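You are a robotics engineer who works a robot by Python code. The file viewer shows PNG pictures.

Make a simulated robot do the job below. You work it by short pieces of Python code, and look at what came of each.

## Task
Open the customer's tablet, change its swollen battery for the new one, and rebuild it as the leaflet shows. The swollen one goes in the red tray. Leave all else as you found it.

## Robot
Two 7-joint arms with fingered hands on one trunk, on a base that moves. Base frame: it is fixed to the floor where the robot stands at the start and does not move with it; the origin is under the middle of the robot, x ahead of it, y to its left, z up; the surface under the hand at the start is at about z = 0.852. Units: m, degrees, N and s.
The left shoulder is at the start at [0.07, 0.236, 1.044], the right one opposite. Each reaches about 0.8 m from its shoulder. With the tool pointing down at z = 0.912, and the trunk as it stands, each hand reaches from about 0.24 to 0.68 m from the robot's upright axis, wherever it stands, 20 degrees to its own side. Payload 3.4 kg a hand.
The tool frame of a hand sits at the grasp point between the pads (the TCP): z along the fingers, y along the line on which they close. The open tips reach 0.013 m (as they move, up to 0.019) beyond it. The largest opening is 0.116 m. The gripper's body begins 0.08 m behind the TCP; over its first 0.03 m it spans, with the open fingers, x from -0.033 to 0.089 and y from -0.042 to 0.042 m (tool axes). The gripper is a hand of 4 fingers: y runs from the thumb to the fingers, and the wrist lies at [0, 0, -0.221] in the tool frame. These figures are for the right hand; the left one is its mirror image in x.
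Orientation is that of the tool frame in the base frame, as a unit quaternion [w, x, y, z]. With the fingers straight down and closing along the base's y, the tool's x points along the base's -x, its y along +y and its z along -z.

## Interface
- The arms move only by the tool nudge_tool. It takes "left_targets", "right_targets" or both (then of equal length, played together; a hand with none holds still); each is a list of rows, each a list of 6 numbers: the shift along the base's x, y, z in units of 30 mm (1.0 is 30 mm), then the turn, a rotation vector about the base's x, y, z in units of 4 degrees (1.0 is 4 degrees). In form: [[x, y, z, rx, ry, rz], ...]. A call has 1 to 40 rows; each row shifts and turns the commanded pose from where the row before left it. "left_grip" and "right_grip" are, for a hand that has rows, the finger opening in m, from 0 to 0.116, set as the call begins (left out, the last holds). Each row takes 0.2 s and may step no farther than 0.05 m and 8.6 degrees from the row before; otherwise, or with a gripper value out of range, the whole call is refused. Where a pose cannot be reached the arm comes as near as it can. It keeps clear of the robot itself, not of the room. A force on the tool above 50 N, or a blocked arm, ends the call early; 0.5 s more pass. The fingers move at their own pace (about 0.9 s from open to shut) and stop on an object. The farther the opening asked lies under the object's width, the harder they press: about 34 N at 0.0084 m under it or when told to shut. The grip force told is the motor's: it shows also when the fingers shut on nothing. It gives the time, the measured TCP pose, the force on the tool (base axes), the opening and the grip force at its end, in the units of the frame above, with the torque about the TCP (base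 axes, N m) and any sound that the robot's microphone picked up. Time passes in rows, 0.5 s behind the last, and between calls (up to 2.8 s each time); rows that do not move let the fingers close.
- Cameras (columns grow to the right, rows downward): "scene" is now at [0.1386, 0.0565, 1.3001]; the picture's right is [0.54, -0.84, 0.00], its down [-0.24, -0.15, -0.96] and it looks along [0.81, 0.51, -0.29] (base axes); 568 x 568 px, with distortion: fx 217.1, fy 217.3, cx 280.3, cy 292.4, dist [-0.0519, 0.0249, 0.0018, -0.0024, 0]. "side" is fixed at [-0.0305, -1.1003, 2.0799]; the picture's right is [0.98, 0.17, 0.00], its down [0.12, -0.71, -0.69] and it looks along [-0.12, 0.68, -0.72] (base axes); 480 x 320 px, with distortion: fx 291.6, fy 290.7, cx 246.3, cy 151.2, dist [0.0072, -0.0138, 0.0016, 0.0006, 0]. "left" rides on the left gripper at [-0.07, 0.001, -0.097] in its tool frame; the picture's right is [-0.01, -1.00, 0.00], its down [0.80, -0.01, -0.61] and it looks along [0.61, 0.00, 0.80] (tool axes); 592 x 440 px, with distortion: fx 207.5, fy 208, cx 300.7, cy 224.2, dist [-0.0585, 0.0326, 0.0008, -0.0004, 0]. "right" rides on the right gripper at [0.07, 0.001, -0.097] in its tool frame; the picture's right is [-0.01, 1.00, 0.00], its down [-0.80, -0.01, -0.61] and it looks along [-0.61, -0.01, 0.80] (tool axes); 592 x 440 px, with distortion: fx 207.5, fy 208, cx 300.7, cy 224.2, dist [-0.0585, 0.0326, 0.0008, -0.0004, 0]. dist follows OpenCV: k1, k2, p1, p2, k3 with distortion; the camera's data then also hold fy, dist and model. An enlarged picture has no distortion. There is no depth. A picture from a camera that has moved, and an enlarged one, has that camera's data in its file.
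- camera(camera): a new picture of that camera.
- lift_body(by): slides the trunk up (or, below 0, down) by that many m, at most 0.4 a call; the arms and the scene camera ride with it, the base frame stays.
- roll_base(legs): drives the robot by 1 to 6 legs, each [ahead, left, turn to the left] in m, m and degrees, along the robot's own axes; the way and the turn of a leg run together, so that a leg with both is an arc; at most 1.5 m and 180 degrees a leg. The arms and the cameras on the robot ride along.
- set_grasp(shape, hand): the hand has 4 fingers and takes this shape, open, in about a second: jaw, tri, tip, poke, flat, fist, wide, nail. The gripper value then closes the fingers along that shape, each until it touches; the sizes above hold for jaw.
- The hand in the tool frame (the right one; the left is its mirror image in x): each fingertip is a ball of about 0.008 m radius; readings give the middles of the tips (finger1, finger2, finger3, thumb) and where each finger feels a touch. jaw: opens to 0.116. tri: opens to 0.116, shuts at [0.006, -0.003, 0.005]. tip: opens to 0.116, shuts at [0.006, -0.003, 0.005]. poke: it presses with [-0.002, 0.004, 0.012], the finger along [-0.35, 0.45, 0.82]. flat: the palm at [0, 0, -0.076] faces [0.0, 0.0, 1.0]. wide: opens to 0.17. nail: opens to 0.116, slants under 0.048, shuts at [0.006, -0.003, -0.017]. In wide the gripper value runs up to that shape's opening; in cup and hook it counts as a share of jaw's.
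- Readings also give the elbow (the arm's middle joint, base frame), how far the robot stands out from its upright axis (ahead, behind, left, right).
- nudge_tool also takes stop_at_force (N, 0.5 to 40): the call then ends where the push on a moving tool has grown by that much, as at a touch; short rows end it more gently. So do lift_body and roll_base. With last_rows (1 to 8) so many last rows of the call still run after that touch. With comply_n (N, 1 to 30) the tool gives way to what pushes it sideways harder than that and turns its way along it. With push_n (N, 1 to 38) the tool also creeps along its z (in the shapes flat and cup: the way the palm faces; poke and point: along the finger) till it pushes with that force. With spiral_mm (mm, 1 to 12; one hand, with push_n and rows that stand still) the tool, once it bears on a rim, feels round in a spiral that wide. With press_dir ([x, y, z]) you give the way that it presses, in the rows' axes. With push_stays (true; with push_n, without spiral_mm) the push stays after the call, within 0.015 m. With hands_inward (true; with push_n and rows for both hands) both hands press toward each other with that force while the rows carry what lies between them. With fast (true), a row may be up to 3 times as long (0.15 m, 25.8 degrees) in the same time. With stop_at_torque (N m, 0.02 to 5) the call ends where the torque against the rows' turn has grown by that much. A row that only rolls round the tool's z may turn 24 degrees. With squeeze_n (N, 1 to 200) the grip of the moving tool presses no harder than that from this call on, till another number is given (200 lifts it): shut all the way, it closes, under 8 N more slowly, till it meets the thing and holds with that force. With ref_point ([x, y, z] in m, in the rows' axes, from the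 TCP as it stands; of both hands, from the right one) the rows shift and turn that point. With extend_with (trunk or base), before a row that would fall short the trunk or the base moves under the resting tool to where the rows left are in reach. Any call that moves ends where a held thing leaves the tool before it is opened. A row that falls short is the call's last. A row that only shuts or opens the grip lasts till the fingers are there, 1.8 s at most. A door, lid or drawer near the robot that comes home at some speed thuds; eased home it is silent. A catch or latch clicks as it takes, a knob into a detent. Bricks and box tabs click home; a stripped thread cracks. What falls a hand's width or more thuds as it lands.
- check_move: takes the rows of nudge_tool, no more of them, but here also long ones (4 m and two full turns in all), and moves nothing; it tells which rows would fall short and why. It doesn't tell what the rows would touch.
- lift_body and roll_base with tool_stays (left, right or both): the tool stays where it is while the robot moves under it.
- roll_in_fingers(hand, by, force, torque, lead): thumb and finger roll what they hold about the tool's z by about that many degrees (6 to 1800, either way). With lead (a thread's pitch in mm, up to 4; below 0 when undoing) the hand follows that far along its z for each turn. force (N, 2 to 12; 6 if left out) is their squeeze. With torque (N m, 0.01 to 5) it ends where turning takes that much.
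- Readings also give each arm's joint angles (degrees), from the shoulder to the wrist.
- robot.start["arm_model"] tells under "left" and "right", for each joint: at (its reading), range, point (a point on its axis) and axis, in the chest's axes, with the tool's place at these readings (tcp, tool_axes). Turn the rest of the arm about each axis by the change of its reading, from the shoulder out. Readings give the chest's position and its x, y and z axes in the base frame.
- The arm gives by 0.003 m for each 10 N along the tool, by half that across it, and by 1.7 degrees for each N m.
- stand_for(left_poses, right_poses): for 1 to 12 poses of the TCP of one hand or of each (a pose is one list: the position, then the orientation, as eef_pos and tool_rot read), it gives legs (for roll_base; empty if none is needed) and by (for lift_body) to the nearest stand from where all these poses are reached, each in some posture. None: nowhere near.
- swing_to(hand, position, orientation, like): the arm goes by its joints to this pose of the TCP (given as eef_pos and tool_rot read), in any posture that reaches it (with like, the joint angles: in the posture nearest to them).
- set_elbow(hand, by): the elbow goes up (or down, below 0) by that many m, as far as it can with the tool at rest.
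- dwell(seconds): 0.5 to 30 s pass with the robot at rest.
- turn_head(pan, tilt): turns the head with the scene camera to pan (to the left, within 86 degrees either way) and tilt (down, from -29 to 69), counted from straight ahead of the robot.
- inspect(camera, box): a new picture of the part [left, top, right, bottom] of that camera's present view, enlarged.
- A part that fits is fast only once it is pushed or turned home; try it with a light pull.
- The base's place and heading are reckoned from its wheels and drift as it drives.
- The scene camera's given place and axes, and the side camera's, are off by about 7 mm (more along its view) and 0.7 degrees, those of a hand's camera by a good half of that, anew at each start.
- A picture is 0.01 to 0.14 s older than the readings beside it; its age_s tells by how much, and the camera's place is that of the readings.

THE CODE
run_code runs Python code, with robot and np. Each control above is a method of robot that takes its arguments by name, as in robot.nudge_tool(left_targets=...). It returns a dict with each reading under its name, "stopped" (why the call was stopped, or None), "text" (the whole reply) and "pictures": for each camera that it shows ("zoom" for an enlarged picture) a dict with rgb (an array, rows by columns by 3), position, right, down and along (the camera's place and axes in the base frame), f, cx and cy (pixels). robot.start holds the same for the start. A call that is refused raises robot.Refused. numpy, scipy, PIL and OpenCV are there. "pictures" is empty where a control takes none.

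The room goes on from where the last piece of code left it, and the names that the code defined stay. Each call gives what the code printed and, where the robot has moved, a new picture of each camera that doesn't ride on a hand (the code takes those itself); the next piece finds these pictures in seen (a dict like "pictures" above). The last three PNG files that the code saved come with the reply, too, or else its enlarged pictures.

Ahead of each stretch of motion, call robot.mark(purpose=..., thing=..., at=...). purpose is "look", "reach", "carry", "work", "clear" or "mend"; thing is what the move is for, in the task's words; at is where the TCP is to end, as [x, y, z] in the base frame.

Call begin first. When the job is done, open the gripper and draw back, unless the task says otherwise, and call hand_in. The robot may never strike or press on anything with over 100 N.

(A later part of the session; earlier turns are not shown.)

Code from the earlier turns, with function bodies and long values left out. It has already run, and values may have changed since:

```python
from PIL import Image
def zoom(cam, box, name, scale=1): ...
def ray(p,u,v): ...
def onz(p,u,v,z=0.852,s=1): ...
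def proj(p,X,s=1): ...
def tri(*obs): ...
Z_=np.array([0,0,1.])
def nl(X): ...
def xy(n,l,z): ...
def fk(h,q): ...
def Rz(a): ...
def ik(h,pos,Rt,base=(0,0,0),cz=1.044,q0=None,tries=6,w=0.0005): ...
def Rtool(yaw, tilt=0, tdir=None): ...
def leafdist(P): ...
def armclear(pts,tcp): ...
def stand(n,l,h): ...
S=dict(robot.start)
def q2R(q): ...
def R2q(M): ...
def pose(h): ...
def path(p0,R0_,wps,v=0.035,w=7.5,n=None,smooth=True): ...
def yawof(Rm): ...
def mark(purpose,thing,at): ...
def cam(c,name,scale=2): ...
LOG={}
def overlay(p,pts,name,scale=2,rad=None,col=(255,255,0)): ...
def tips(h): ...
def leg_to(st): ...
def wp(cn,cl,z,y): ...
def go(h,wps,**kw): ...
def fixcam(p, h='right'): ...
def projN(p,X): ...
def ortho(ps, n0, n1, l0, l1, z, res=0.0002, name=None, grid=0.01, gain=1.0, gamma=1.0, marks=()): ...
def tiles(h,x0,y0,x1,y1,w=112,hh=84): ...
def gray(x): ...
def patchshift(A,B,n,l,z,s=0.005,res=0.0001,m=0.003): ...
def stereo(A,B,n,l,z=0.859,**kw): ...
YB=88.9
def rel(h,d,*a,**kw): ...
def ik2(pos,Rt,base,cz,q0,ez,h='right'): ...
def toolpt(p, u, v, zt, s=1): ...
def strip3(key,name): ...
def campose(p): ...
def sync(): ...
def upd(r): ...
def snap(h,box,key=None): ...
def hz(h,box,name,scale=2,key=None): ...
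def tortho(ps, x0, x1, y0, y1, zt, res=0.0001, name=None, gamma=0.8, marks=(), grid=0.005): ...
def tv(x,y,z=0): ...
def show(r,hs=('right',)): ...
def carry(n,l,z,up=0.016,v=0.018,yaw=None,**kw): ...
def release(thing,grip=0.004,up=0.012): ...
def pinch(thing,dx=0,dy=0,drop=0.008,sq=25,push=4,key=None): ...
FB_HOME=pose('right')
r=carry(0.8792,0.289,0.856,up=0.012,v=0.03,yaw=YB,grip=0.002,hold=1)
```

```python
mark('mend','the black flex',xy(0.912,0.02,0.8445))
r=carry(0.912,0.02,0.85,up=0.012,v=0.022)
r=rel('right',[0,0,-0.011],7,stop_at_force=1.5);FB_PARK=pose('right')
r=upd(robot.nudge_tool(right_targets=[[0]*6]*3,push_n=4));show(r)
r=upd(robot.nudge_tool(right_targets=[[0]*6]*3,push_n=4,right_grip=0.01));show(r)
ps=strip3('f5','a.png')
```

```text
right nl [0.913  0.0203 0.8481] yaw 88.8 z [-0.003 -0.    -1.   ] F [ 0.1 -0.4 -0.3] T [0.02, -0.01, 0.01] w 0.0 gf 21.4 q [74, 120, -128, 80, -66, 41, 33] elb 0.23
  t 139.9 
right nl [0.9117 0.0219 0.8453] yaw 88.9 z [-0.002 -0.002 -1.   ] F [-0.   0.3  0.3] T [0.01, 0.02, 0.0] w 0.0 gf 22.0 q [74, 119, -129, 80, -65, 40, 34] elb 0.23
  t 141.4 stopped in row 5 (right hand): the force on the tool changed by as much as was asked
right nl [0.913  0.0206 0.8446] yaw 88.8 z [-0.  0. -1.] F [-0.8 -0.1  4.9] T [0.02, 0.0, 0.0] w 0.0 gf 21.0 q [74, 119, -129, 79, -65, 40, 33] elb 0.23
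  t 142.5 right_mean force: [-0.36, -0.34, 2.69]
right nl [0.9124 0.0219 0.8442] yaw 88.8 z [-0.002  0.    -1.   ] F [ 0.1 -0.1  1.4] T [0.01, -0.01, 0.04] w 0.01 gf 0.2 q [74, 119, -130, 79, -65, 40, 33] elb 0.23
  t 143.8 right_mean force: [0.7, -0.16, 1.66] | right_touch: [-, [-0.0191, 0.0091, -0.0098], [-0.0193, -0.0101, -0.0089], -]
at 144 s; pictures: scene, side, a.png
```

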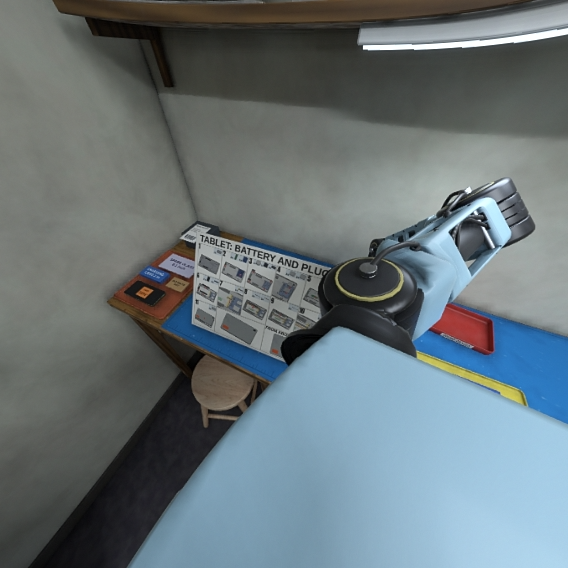

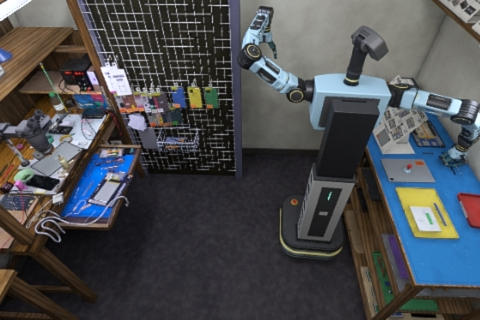

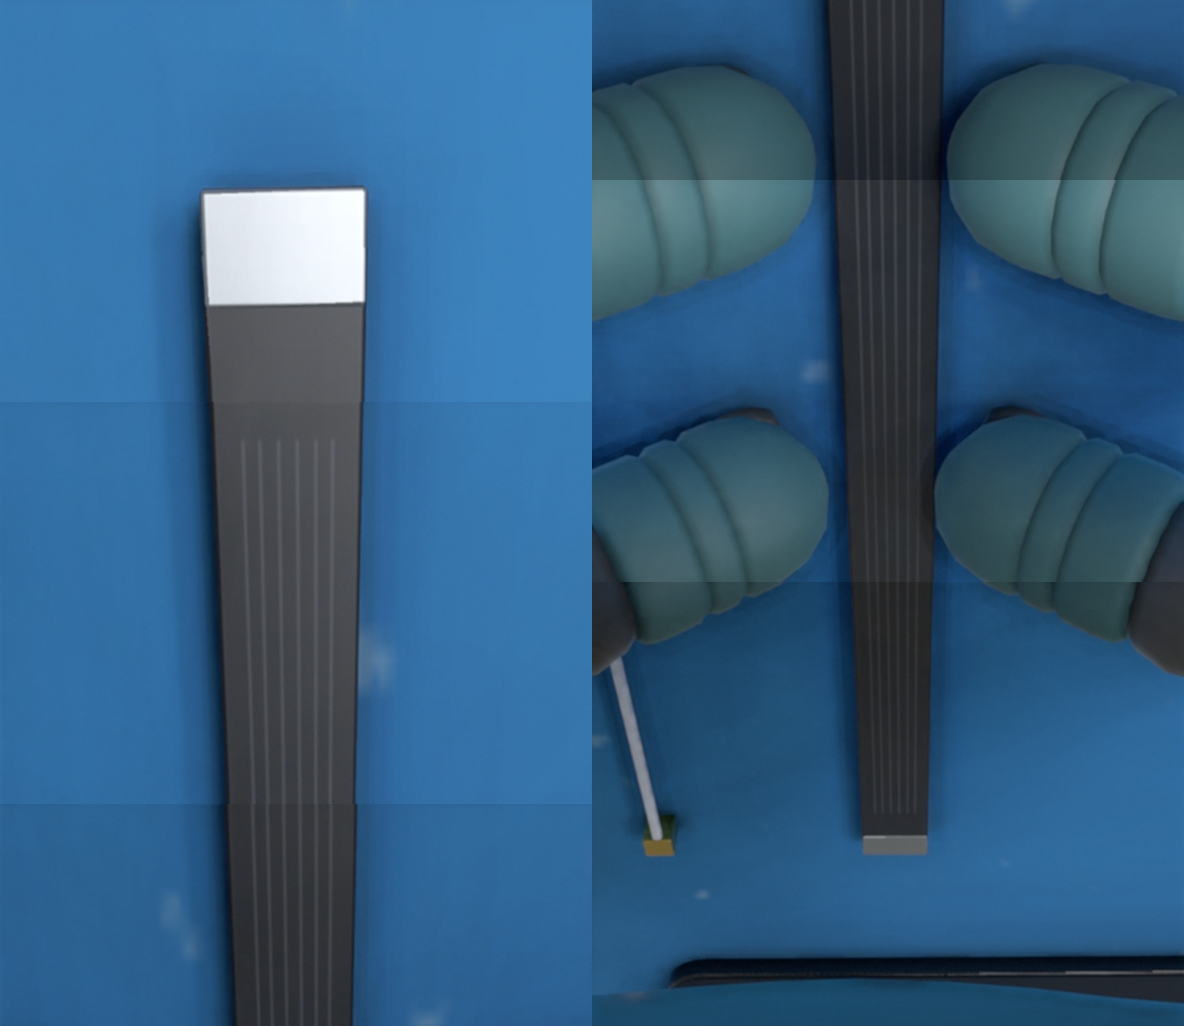

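```python
mark('reach','the orange flex',xy(0.8792,0.289,0.85))
p,Rm=pose('right')
r=rel('right',[0,0,0.012],2)
r=carry(0.8794,0.289,0.856,up=0.012,v=0.03,yaw=YB,grip=0.0035,hold=1);print(S['right_fingertips'])
ps=strip3('g1','b.png')
```

```text
right nl [0.9117 0.0214 0.855 ] yaw 88.9 z [-0.    -0.001 -1.   ] F [-0.4  0.2  0.6] T [0.0, -0.01, 0.0] w 0.0099 gf 0.1 q [72, 120, -126, 81, -66, 41, 34] elb 0.24
  t 144.7 
right nl [0.8794 0.2882 0.8558] yaw 88.9 z [-0.004  0.005 -1.   ] F [-0.6 -0.7 -0.3] T [-0.01, -0.01, 0.02] w 0.0036 gf 0.2 q [64, 89, -103, 74, -77, 52, 67] elb 0.14
  t 147.6 
[[0.019, 0.01, -0.0178], [-0.019, 0.0105, -0.0163], [-0.0187, -0.0099, -0.0172], [0.0192, -0.0095, -0.0176]]
at 148 s; pictures: scene, side, b.png
```

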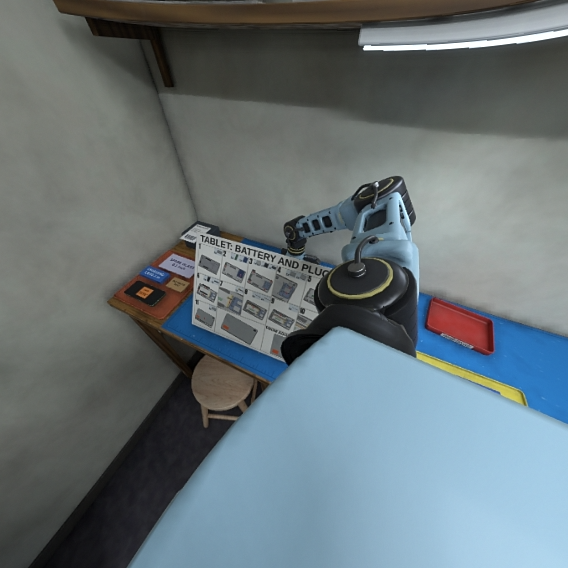

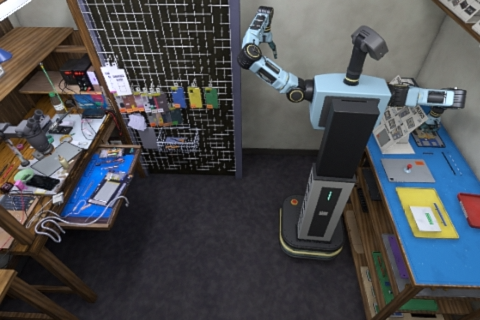

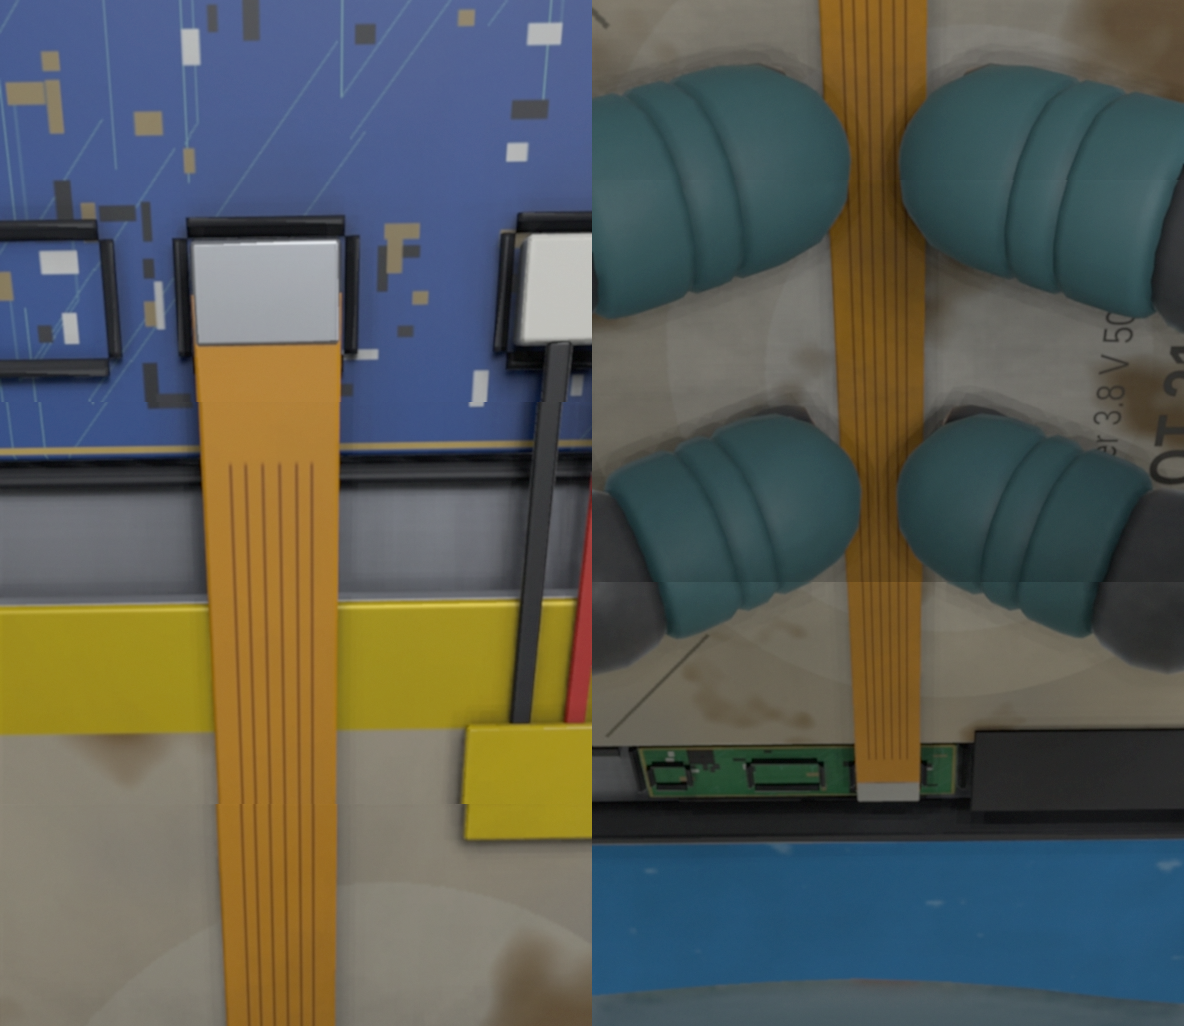

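```python
pinch('the orange flex',0,0.0002,0.009,sq=15)
ps=strip3('g2','a.png');FO_HOME=pose('right')
mark('work','the orange flex',FO_HOME[0]+0.01*Z_)
r=rel('right',[0,0,0.009],6,hold=1);print(S['right_fingertips'])
ps=strip3('g3','b.png')
```

```text
right nl [0.8784 0.2898 0.8505] yaw 88.9 z [-0.003  0.005 -1.   ] F [-0.1 -0.1  0.8] T [0.02, 0.02, 0.01] w 0.004 gf 0.1 q [63, 88, -103, 73, -76, 51, 67] elb 0.14
  t 149.4 stopped in row 6 (right hand): the force on the tool changed by as much as was asked
right nl [0.8788 0.2896 0.8502] yaw 88.8 z [-0.002  0.006 -1.   ] F [0.5 0.7 4.6] T [0.01, -0.06, 0.05] w 0.004 gf 0.0 q [63, 88, -103, 72, -76, 51, 67] elb 0.14
  t 150.3 right_mean force: [0.27, 0.0, 2.36] | right_touch: [[0.0214, 0.0071, -0.0091], [-0.0172, 0.0054, -0.0092], [-0.017, -0.0059, -0.0084], [0.0212, -0.0061, -0.0092]]
right nl [0.8792 0.2905 0.8491] yaw 88.9 z [-0.004  0.005 -1.   ] F [1.1 0.  2.8] T [0.02, -0.01, 0.12] w 0.0 gf 14.6 q [63, 88, -103, 72, -76, 51, 67] elb 0.14
  t 151.3 right_mean force: [-0.14, 0.34, 3.73] | right_touch: [-, -, -, [0.0198, -0.0026, -0.0129]]
[[0.0193, 0.0064, -0.0186], [-0.0195, 0.0062, -0.0183], [-0.0186, -0.0059, -0.0188], [0.0183, -0.0064, -0.0175]]
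right nl [0.8791 0.2892 0.8569] yaw 88.9 z [-0.003  0.004 -1.   ] F [ 0.2 -0.4  0.6] T [-0.04, 0.01, -0.01] w 0.0 gf 14.8 q [64, 89, -102, 74, -77, 52, 68] elb 0.15
  t 152.9 heard: pop
[[0.0193, 0.0064, -0.0186], [-0.019, 0.0047, -0.0181], [-0.019, -0.0049, -0.0177], [0.0196, -0.005, -0.0193]]
at 153 s; pictures: scene, side, a.png, b.png
```

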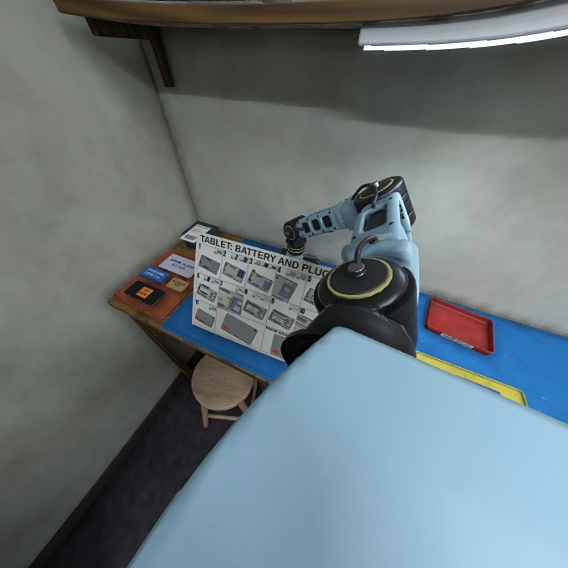

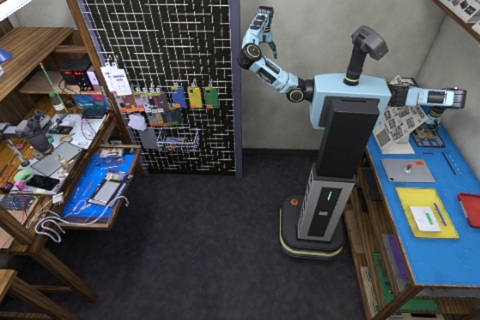

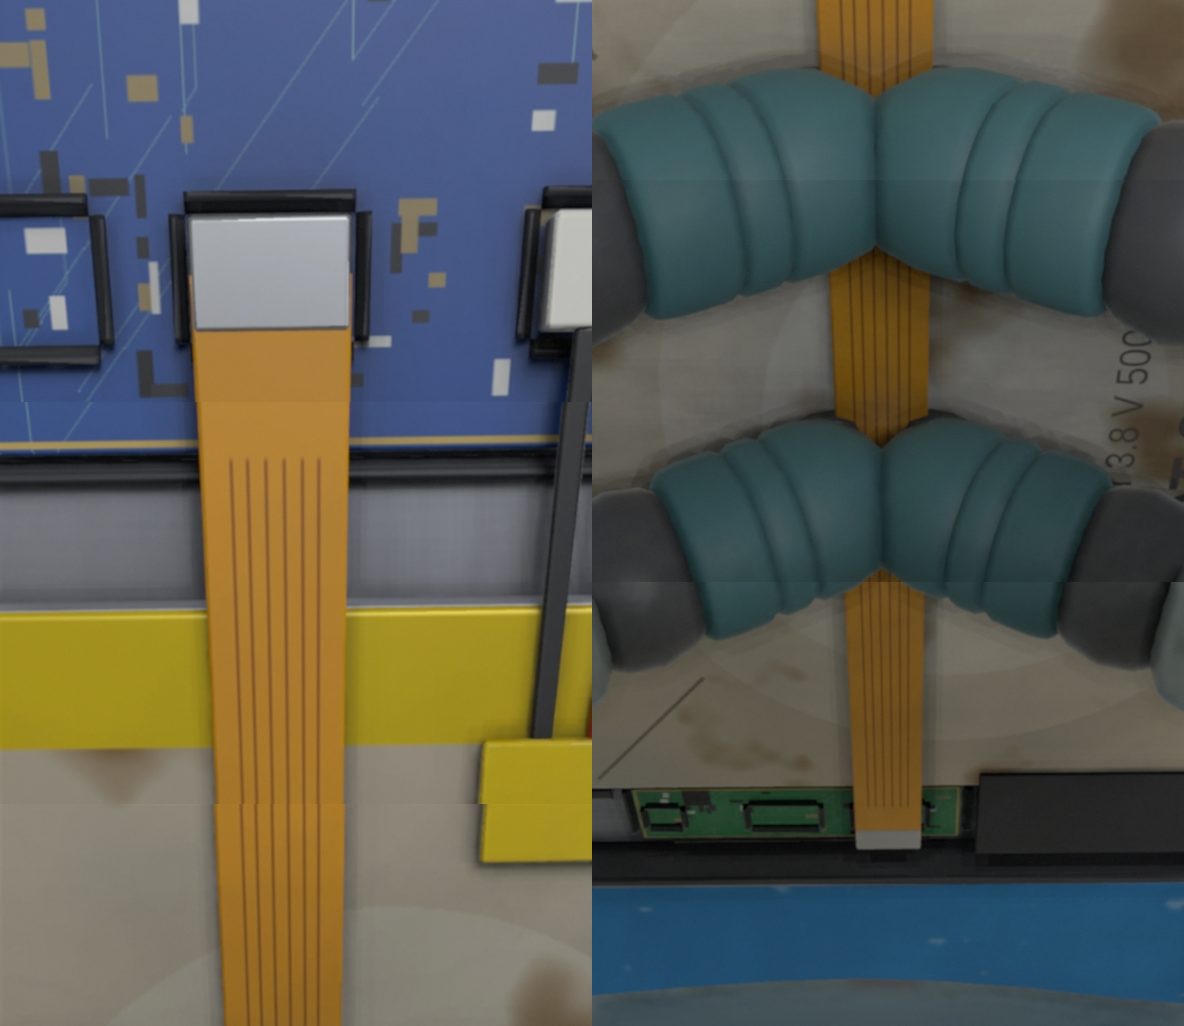

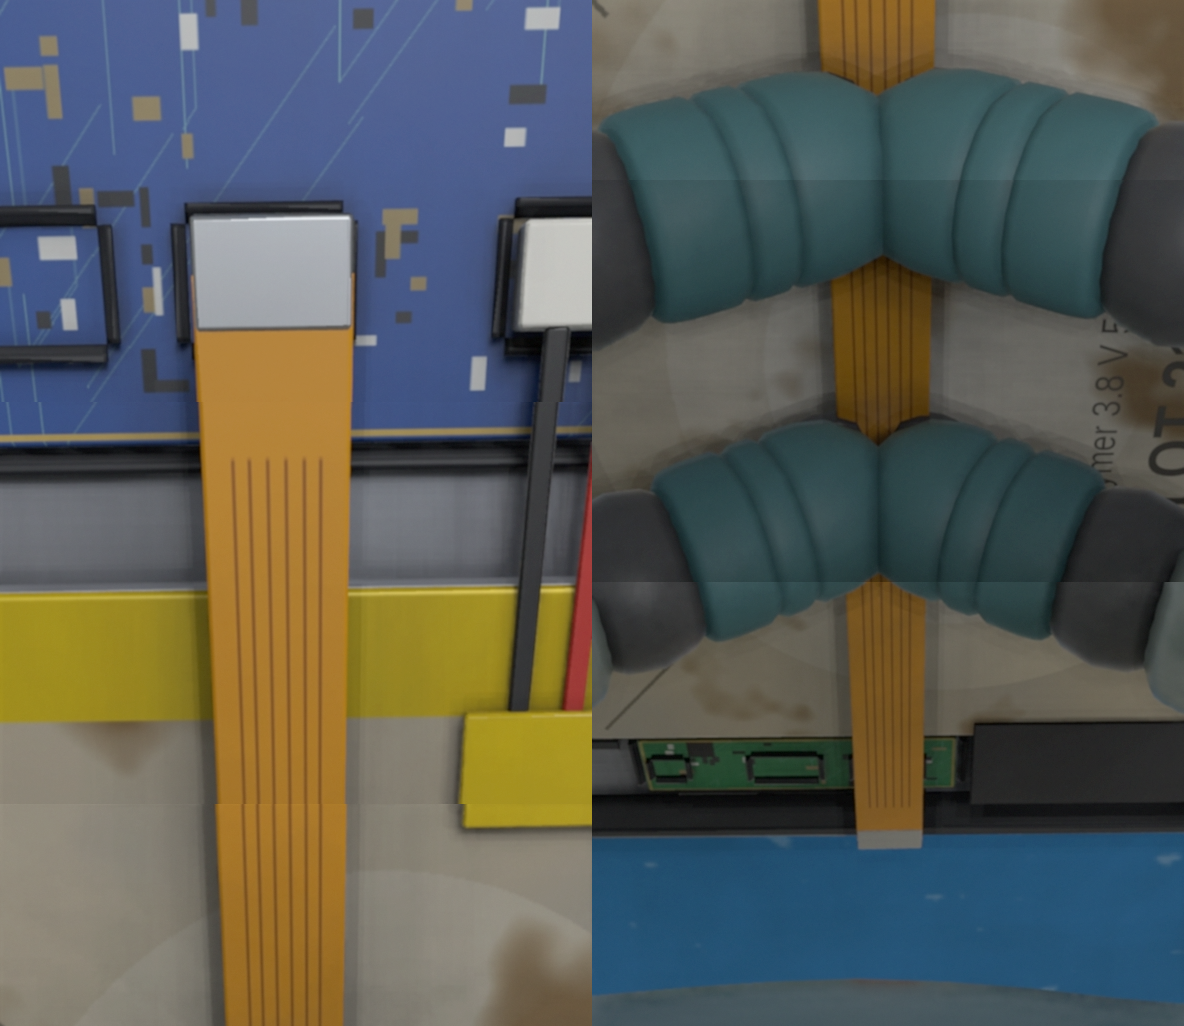

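```python
def setdown(thing,grip=0.01,drop=0.011,push=4):
    r=rel('right',[0,0,-drop],max(4,int(drop/0.0015)),stop_at_force=1.5);P=pose('right')
    assert r['stopped']
    r=upd(robot.nudge_tool(right_targets=[[0]*6]*3,push_n=push));show(r)
    mark('clear',thing,P[0]+0.012*Z_)
    r=upd(robot.nudge_tool(right_targets=[[0]*6]*3,push_n=push,right_grip=grip));show(r)
    return P
mark('carry','the orange flex',xy(0.879,0.02,0.8445))
r=carry(0.879,0.02,0.85,v=0.022)
FO_PARK=setdown('the orange flex')
ps=strip3('g4','a.png')
```

```text
right nl [0.88   0.0185 0.8522] yaw 89.0 z [-0.005  0.007 -1.   ] F [ 0.5  0.2 -0.5] T [0.0, 0.02, 0.01] w 0.0 gf 14.9 q [67, 122, -126, 90, -68, 36, 39] elb 0.25
  t 156.3 
right nl [0.8782 0.0216 0.8436] yaw 88.8 z [-0.003  0.004 -1.   ] F [-0.   0.9  1.7] T [-0.05, 0.02, 0.03] w 0.0 gf 15.1 q [67, 121, -127, 89, -68, 35, 39] elb 0.25
  t 158.0 stopped in row 6 (right hand): the force on the tool changed by as much as was asked
right nl [0.8785 0.0214 0.8436] yaw 88.8 z [-0.002  0.004 -1.   ] F [0.9 0.9 4.2] T [-0.08, 0.03, 0.01] w 0.0 gf 15.2 q [67, 121, -127, 89, -68, 35, 38] elb 0.25
  t 158.8 right_mean force: [-0.02, 0.39, 2.4]
right nl [0.879  0.0186 0.8442] yaw 88.8 z [-0.004  0.003 -1.   ] F [ 1.1 -0.1  2.7] T [-0.09, 0.0, 0.0] w 0.0101 gf 0.1 q [67, 121, -127, 89, -68, 35, 38] elb 0.25
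  t 160.5 right_mean force: [-0.08, 0.12, 3.72] | right_touch: [-, -, -, [0.0189, -0.0109, -0.0077]]
at 161 s; pictures: scene, side, a.png
```

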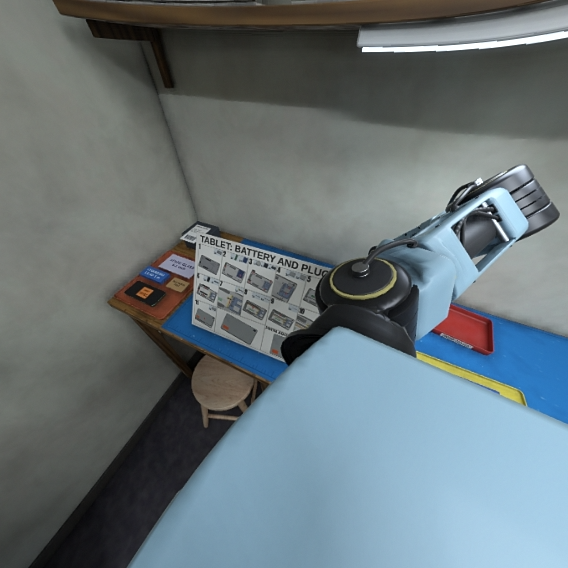

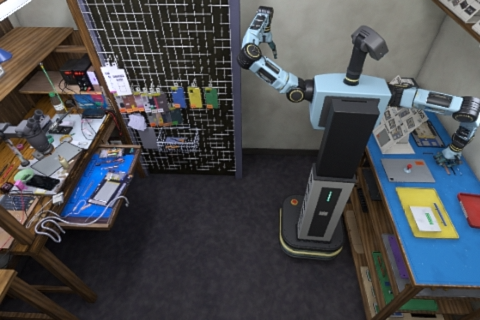

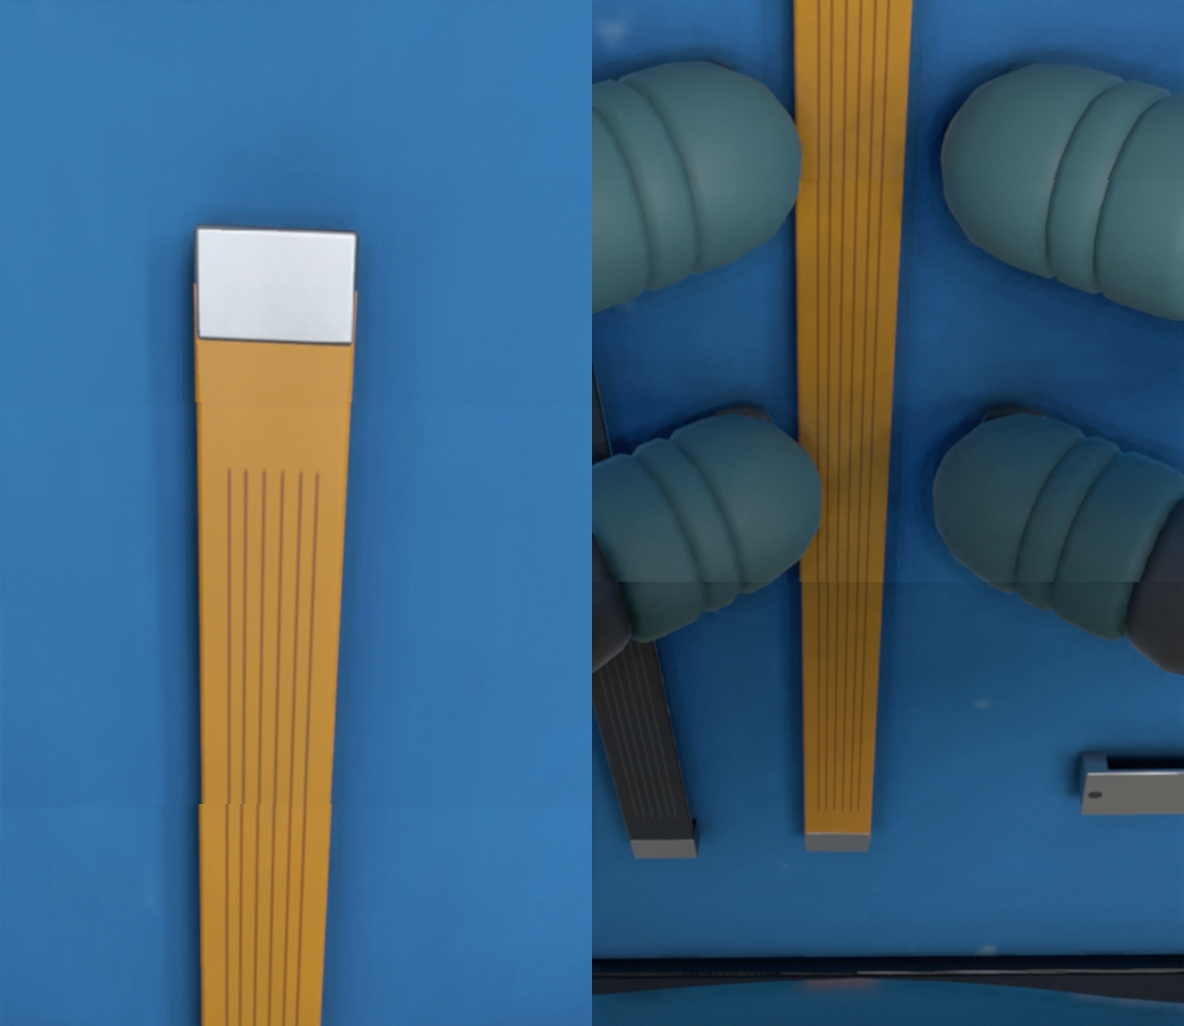

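```python
mark('reach','the battery lead',xy(0.8578,0.2465,0.85))
r=rel('right',[0,0,0.012],2)
r=carry(0.8578,0.2465,0.856,up=0.012,v=0.03,yaw=YB,grip=0.0035,hold=1);print(S['right_fingertips'])
def mid2(key,name):
    ps=[snap('right',[251,y,351,y+75]) for y in (110,178)];LOG[key]=ps
    im=np.vstack([ps[0]['rgb'][:402],ps[1]['rgb']]);im=(255*(im/255.)**0.8).astype(np.uint8)
    Image.fromarray(im).resize((int(592*1.4),int(846*1.4)),Image.LANCZOS).save(name);return ps
ps=mid2('l1','a.png')
_=tortho(ps,-0.005,0.045,-0.02,0.02,pose('right')[0][2]-0.8608,0.00005,'b.png')
```

```text
right nl [0.879  0.0188 0.855 ] yaw 88.9 z [-0.003  0.003 -1.   ] F [ 0.   0.  -0.8] T [0.0, -0.02, -0.03] w 0.0099 gf 0.2 q [66, 123, -125, 90, -68, 36, 39] elb 0.25
  t 161.4 
right nl [0.8589 0.2482 0.8559] yaw 88.9 z [ 0.003  0.005 -1.   ] F [0.1 0.5 0.3] T [0.0, -0.01, 0.02] w 0.0037 gf 0.1 q [57, 97, -99, 86, -81, 48, 72] elb 0.17
  t 164.4 
[[0.0186, 0.0095, -0.0174], [-0.0192, 0.0094, -0.0186], [-0.0197, -0.0097, -0.0171], [0.02, -0.0098, -0.0168]]
at 164 s; pictures: scene, side, a.png, b.png
```

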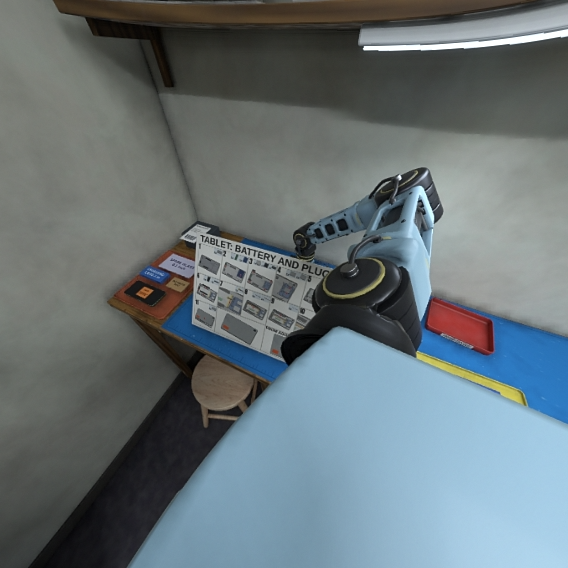

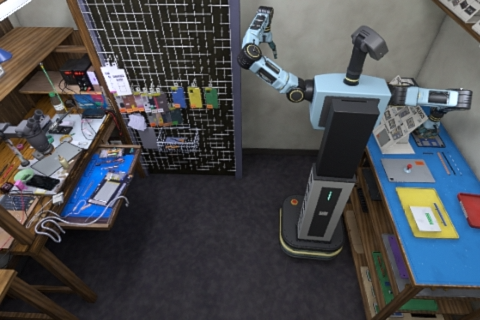

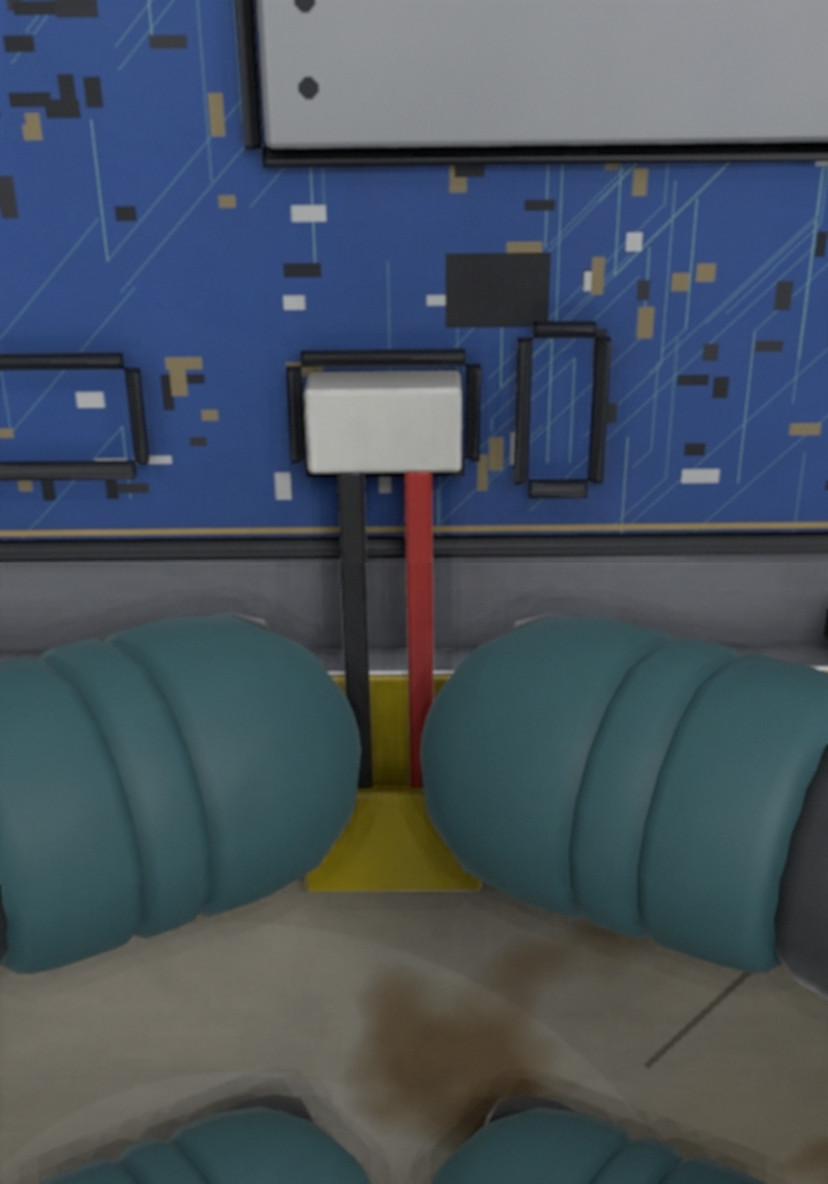

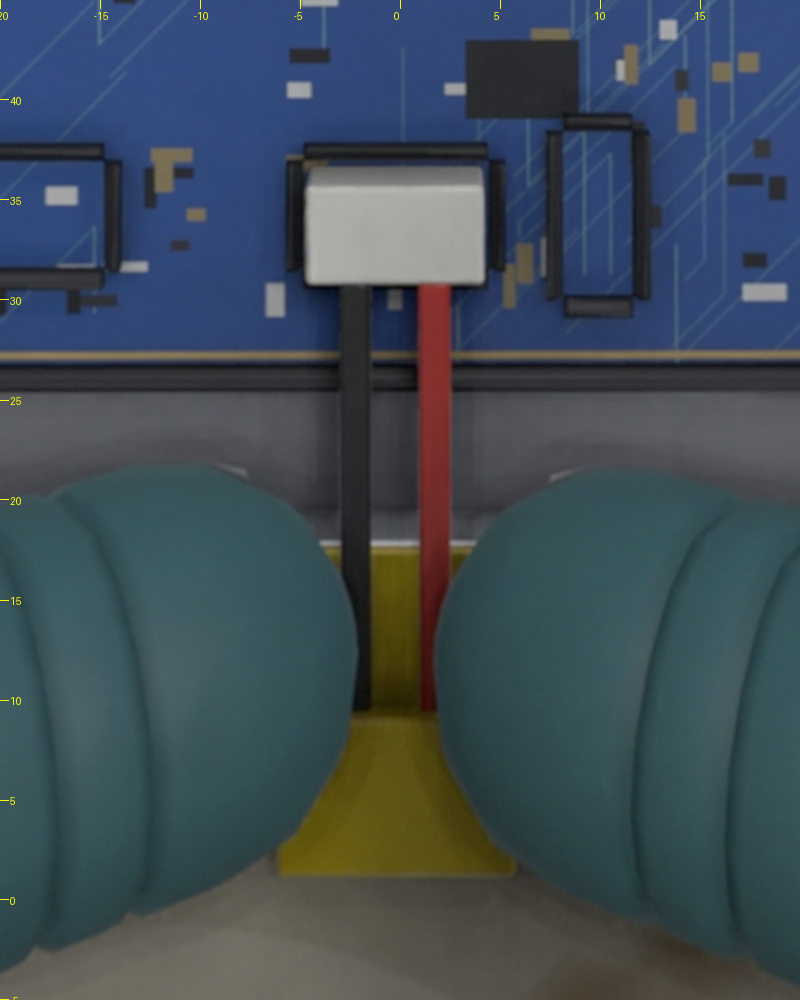

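```python
pinch('the lead',0.002,0.0,0.009,sq=25)
ps=mid2('l2','a.png');LD_HOME=pose('right')
mark('work','the battery lead',LD_HOME[0]+0.01*Z_)
r=rel('right',[0,0,0.009],6,hold=1);print(S['right_fingertips'])
ps=mid2('l3','b.png')
```

```text
right nl [0.8573 0.245  0.85  ] yaw 88.9 z [ 0.001  0.001 -1.   ] F [0. 0. 0.] T [0.04, -0.02, 0.02] w 0.0036 gf 0.1 q [56, 96, -100, 85, -80, 46, 72] elb 0.17
  t 166.3 right_touch: [-, [-0.0163, 0.0061, -0.0089], -, -] | stopped in row 6 (right hand): the force on the tool changed by as much as was asked
right nl [0.8575 0.2453 0.8497] yaw 88.9 z [ 0.002  0.003 -1.   ] F [-0.  -0.9  3.2] T [0.05, -0.01, -0.03] w 0.0038 gf 0.2 q [56, 96, -100, 85, -80, 46, 72] elb 0.17
  t 167.1 right_mean force: [0.0, -0.65, 2.25] | right_touch: [[0.0139, 0.0063, -0.0084], [-0.0172, 0.0071, -0.0091], [-0.0155, -0.0061, -0.0091], [0.0139, -0.0071, -0.0086]]
right nl [0.8583 0.2462 0.8505] yaw 88.9 z [ 0.001  0.004 -1.   ] F [0.6 0.4 2.4] T [-0.02, -0.03, 0.01] w 0.0 gf 17.4 q [56, 96, -100, 85, -80, 46, 72] elb 0.17
  t 168.4 right_mean force: [0.41, 0.29, 2.55]
[[0.0183, 0.0047, -0.0185], [-0.0189, 0.0047, -0.0182], [-0.0185, -0.0051, -0.018], [0.0187, -0.0049, -0.0184]]
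right nl [0.8595 0.2453 0.8562] yaw 88.8 z [-0.     0.004 -1.   ] F [-0.1  0.5 -3.5] T [0.05, 0.0, -0.04] w 0.0 gf 24.4 q [56, 97, -99, 86, -81, 47, 72] elb 0.17
  t 170.0 
[[0.0183, 0.0047, -0.0185], [-0.0189, 0.0047, -0.0182], [-0.0185, -0.0051, -0.018], [0.0187, -0.0049, -0.0184]]
at 170 s; pictures: scene, side, a.png, b.png
```

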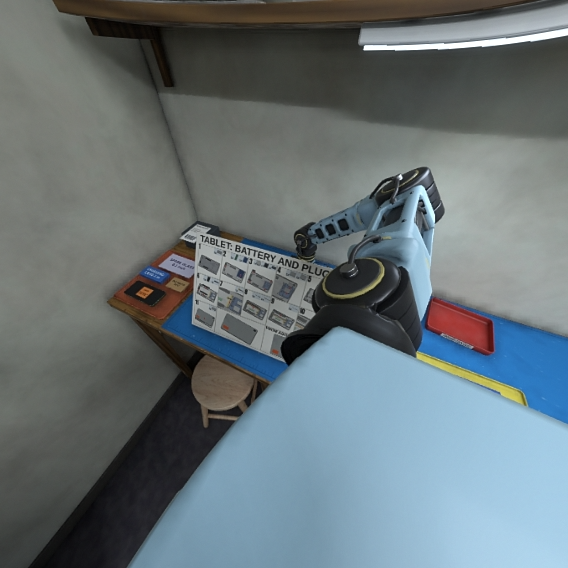

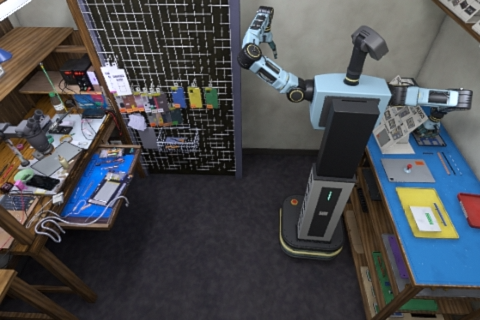

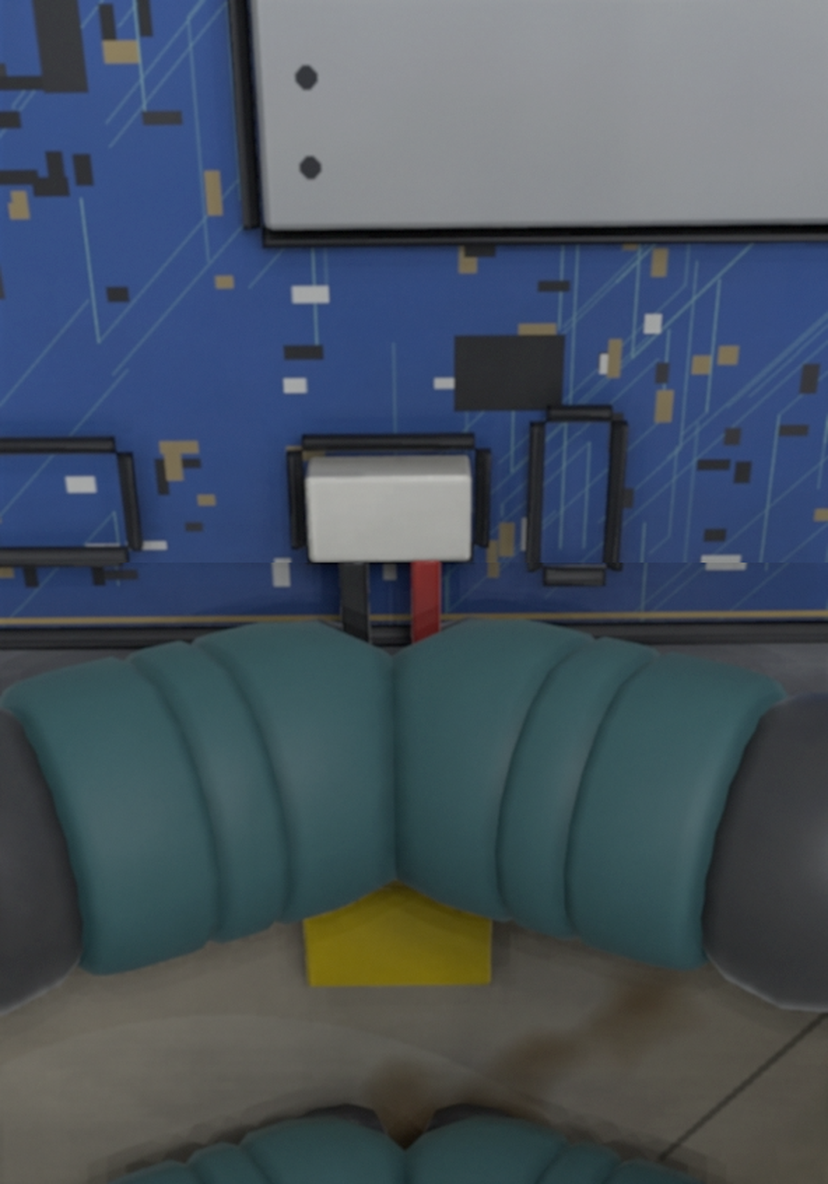

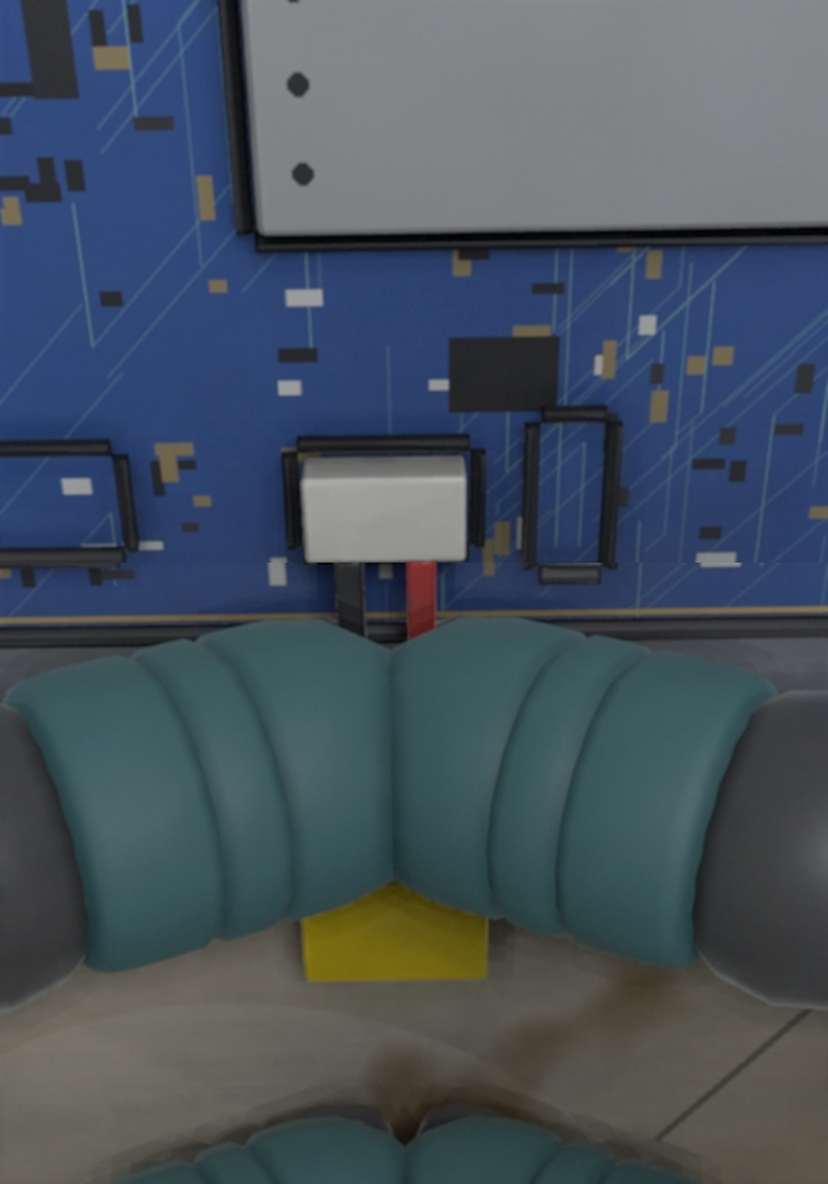

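```python
p3=zoom('side',[405,125,450,155],'c.png',2)
mark('work','the battery lead',LD_HOME[0]+0.002*Z_)
r=rel('right',[0,0,-0.0075],6,hold=1)
def lever(deg,pivot_x=-0.019,push=2,n=8):
    Rm=pose('right')[1];ax=np.cross(Rm[:,0],Z_);ax/=np.linalg.norm(ax)
    rows=[[0,0,0]+[float(a) for a in ax*deg/n/4]]*n+[[0]*6]
    kw=dict(push_n=push,press_dir=[0,0,-1]) if push else {}
    r=upd(robot.nudge_tool(right_targets=rows,ref_point=[float(a) for a in Rm@np.array([pivot_x,0,-0.009])],**kw));show(r);return r
r=lever(4)
ps=mid2('l4','a.png')
```

```text
right nl [0.8589 0.2447 0.8479] yaw 88.8 z [ 0.001  0.003 -1.   ] F [-0.8 -1.1 -0.2] T [0.0, 0.0, 0.03] w 0.0 gf 19.9 q [56, 96, -99, 85, -80, 46, 72] elb 0.17
  t 172.1 
right nl [0.8582 0.2447 0.8507] yaw 88.9 z [ 0.004 -0.064 -0.998] F [ 0.9 -0.9  3.1] T [0.1, -0.02, -0.01] w 0.0 gf 25.0 q [56, 94, -98, 83, -82, 51, 74] elb 0.16
  t 174.1 heard: pop
at 174 s; pictures: scene, side, c.png, a.png
```

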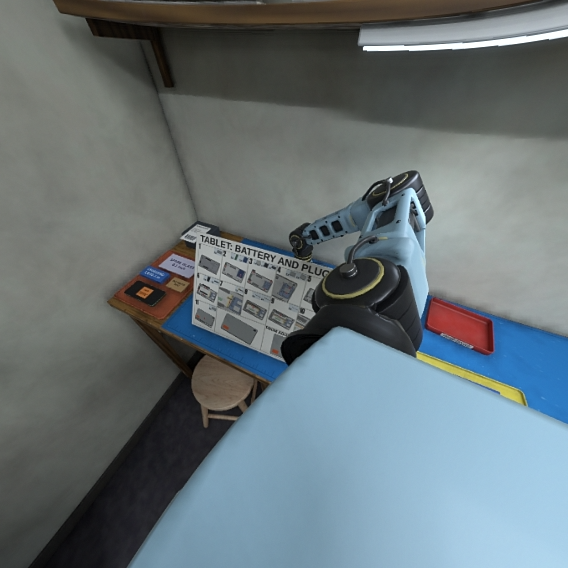

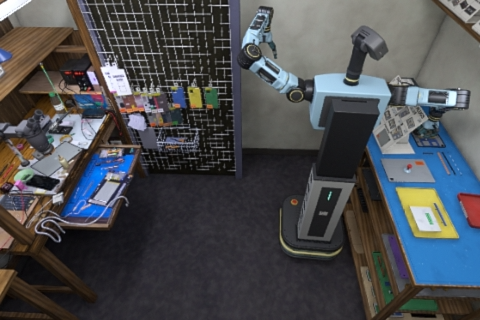

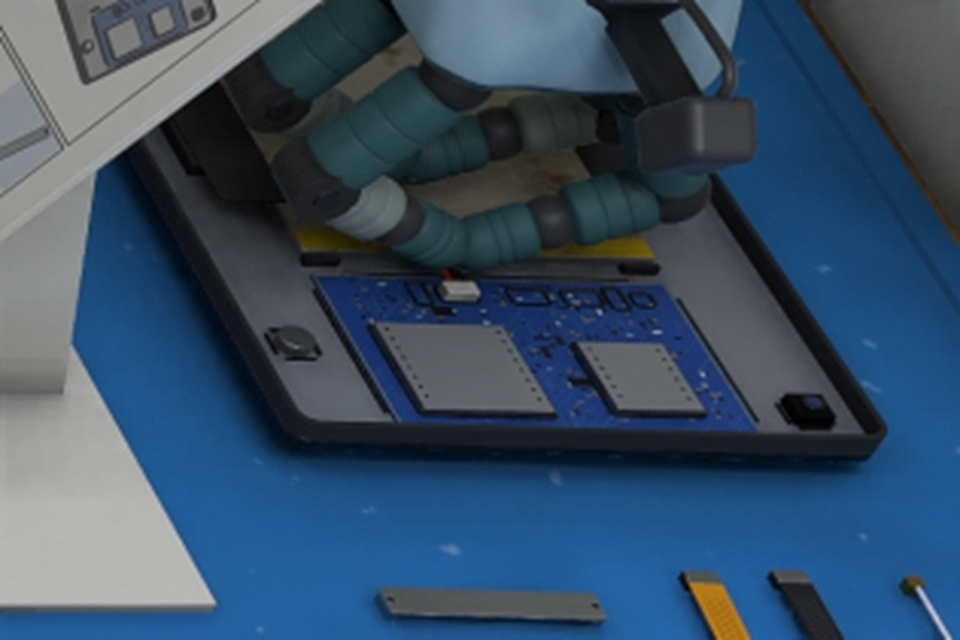

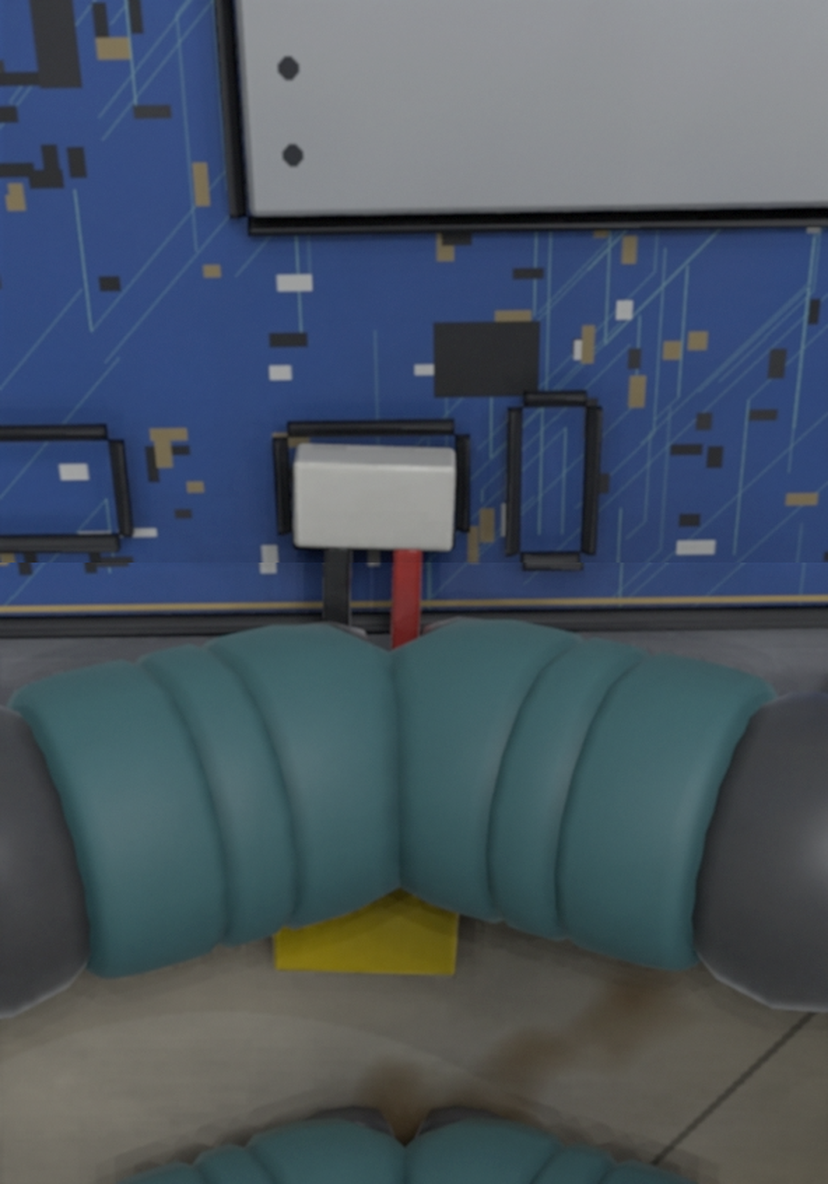

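```python
p,Rm=pose('right')
r=go('right',[(p+0.008*Z_,Rtool(YB))],n=5,smooth=False,hold=1)
ps=mid2('l5','a.png')
```

```text
right nl [0.8587 0.2435 0.857 ] yaw 89.3 z [-0.004 -0.005 -1.   ] F [-1.1  0.8  0.4] T [-0.03, -0.02, -0.01] w 0.0 gf 24.8 q [56, 97, -98, 86, -80, 48, 71] elb 0.17
  t 176.1
at 176 s; pictures: scene, side, a.png
```

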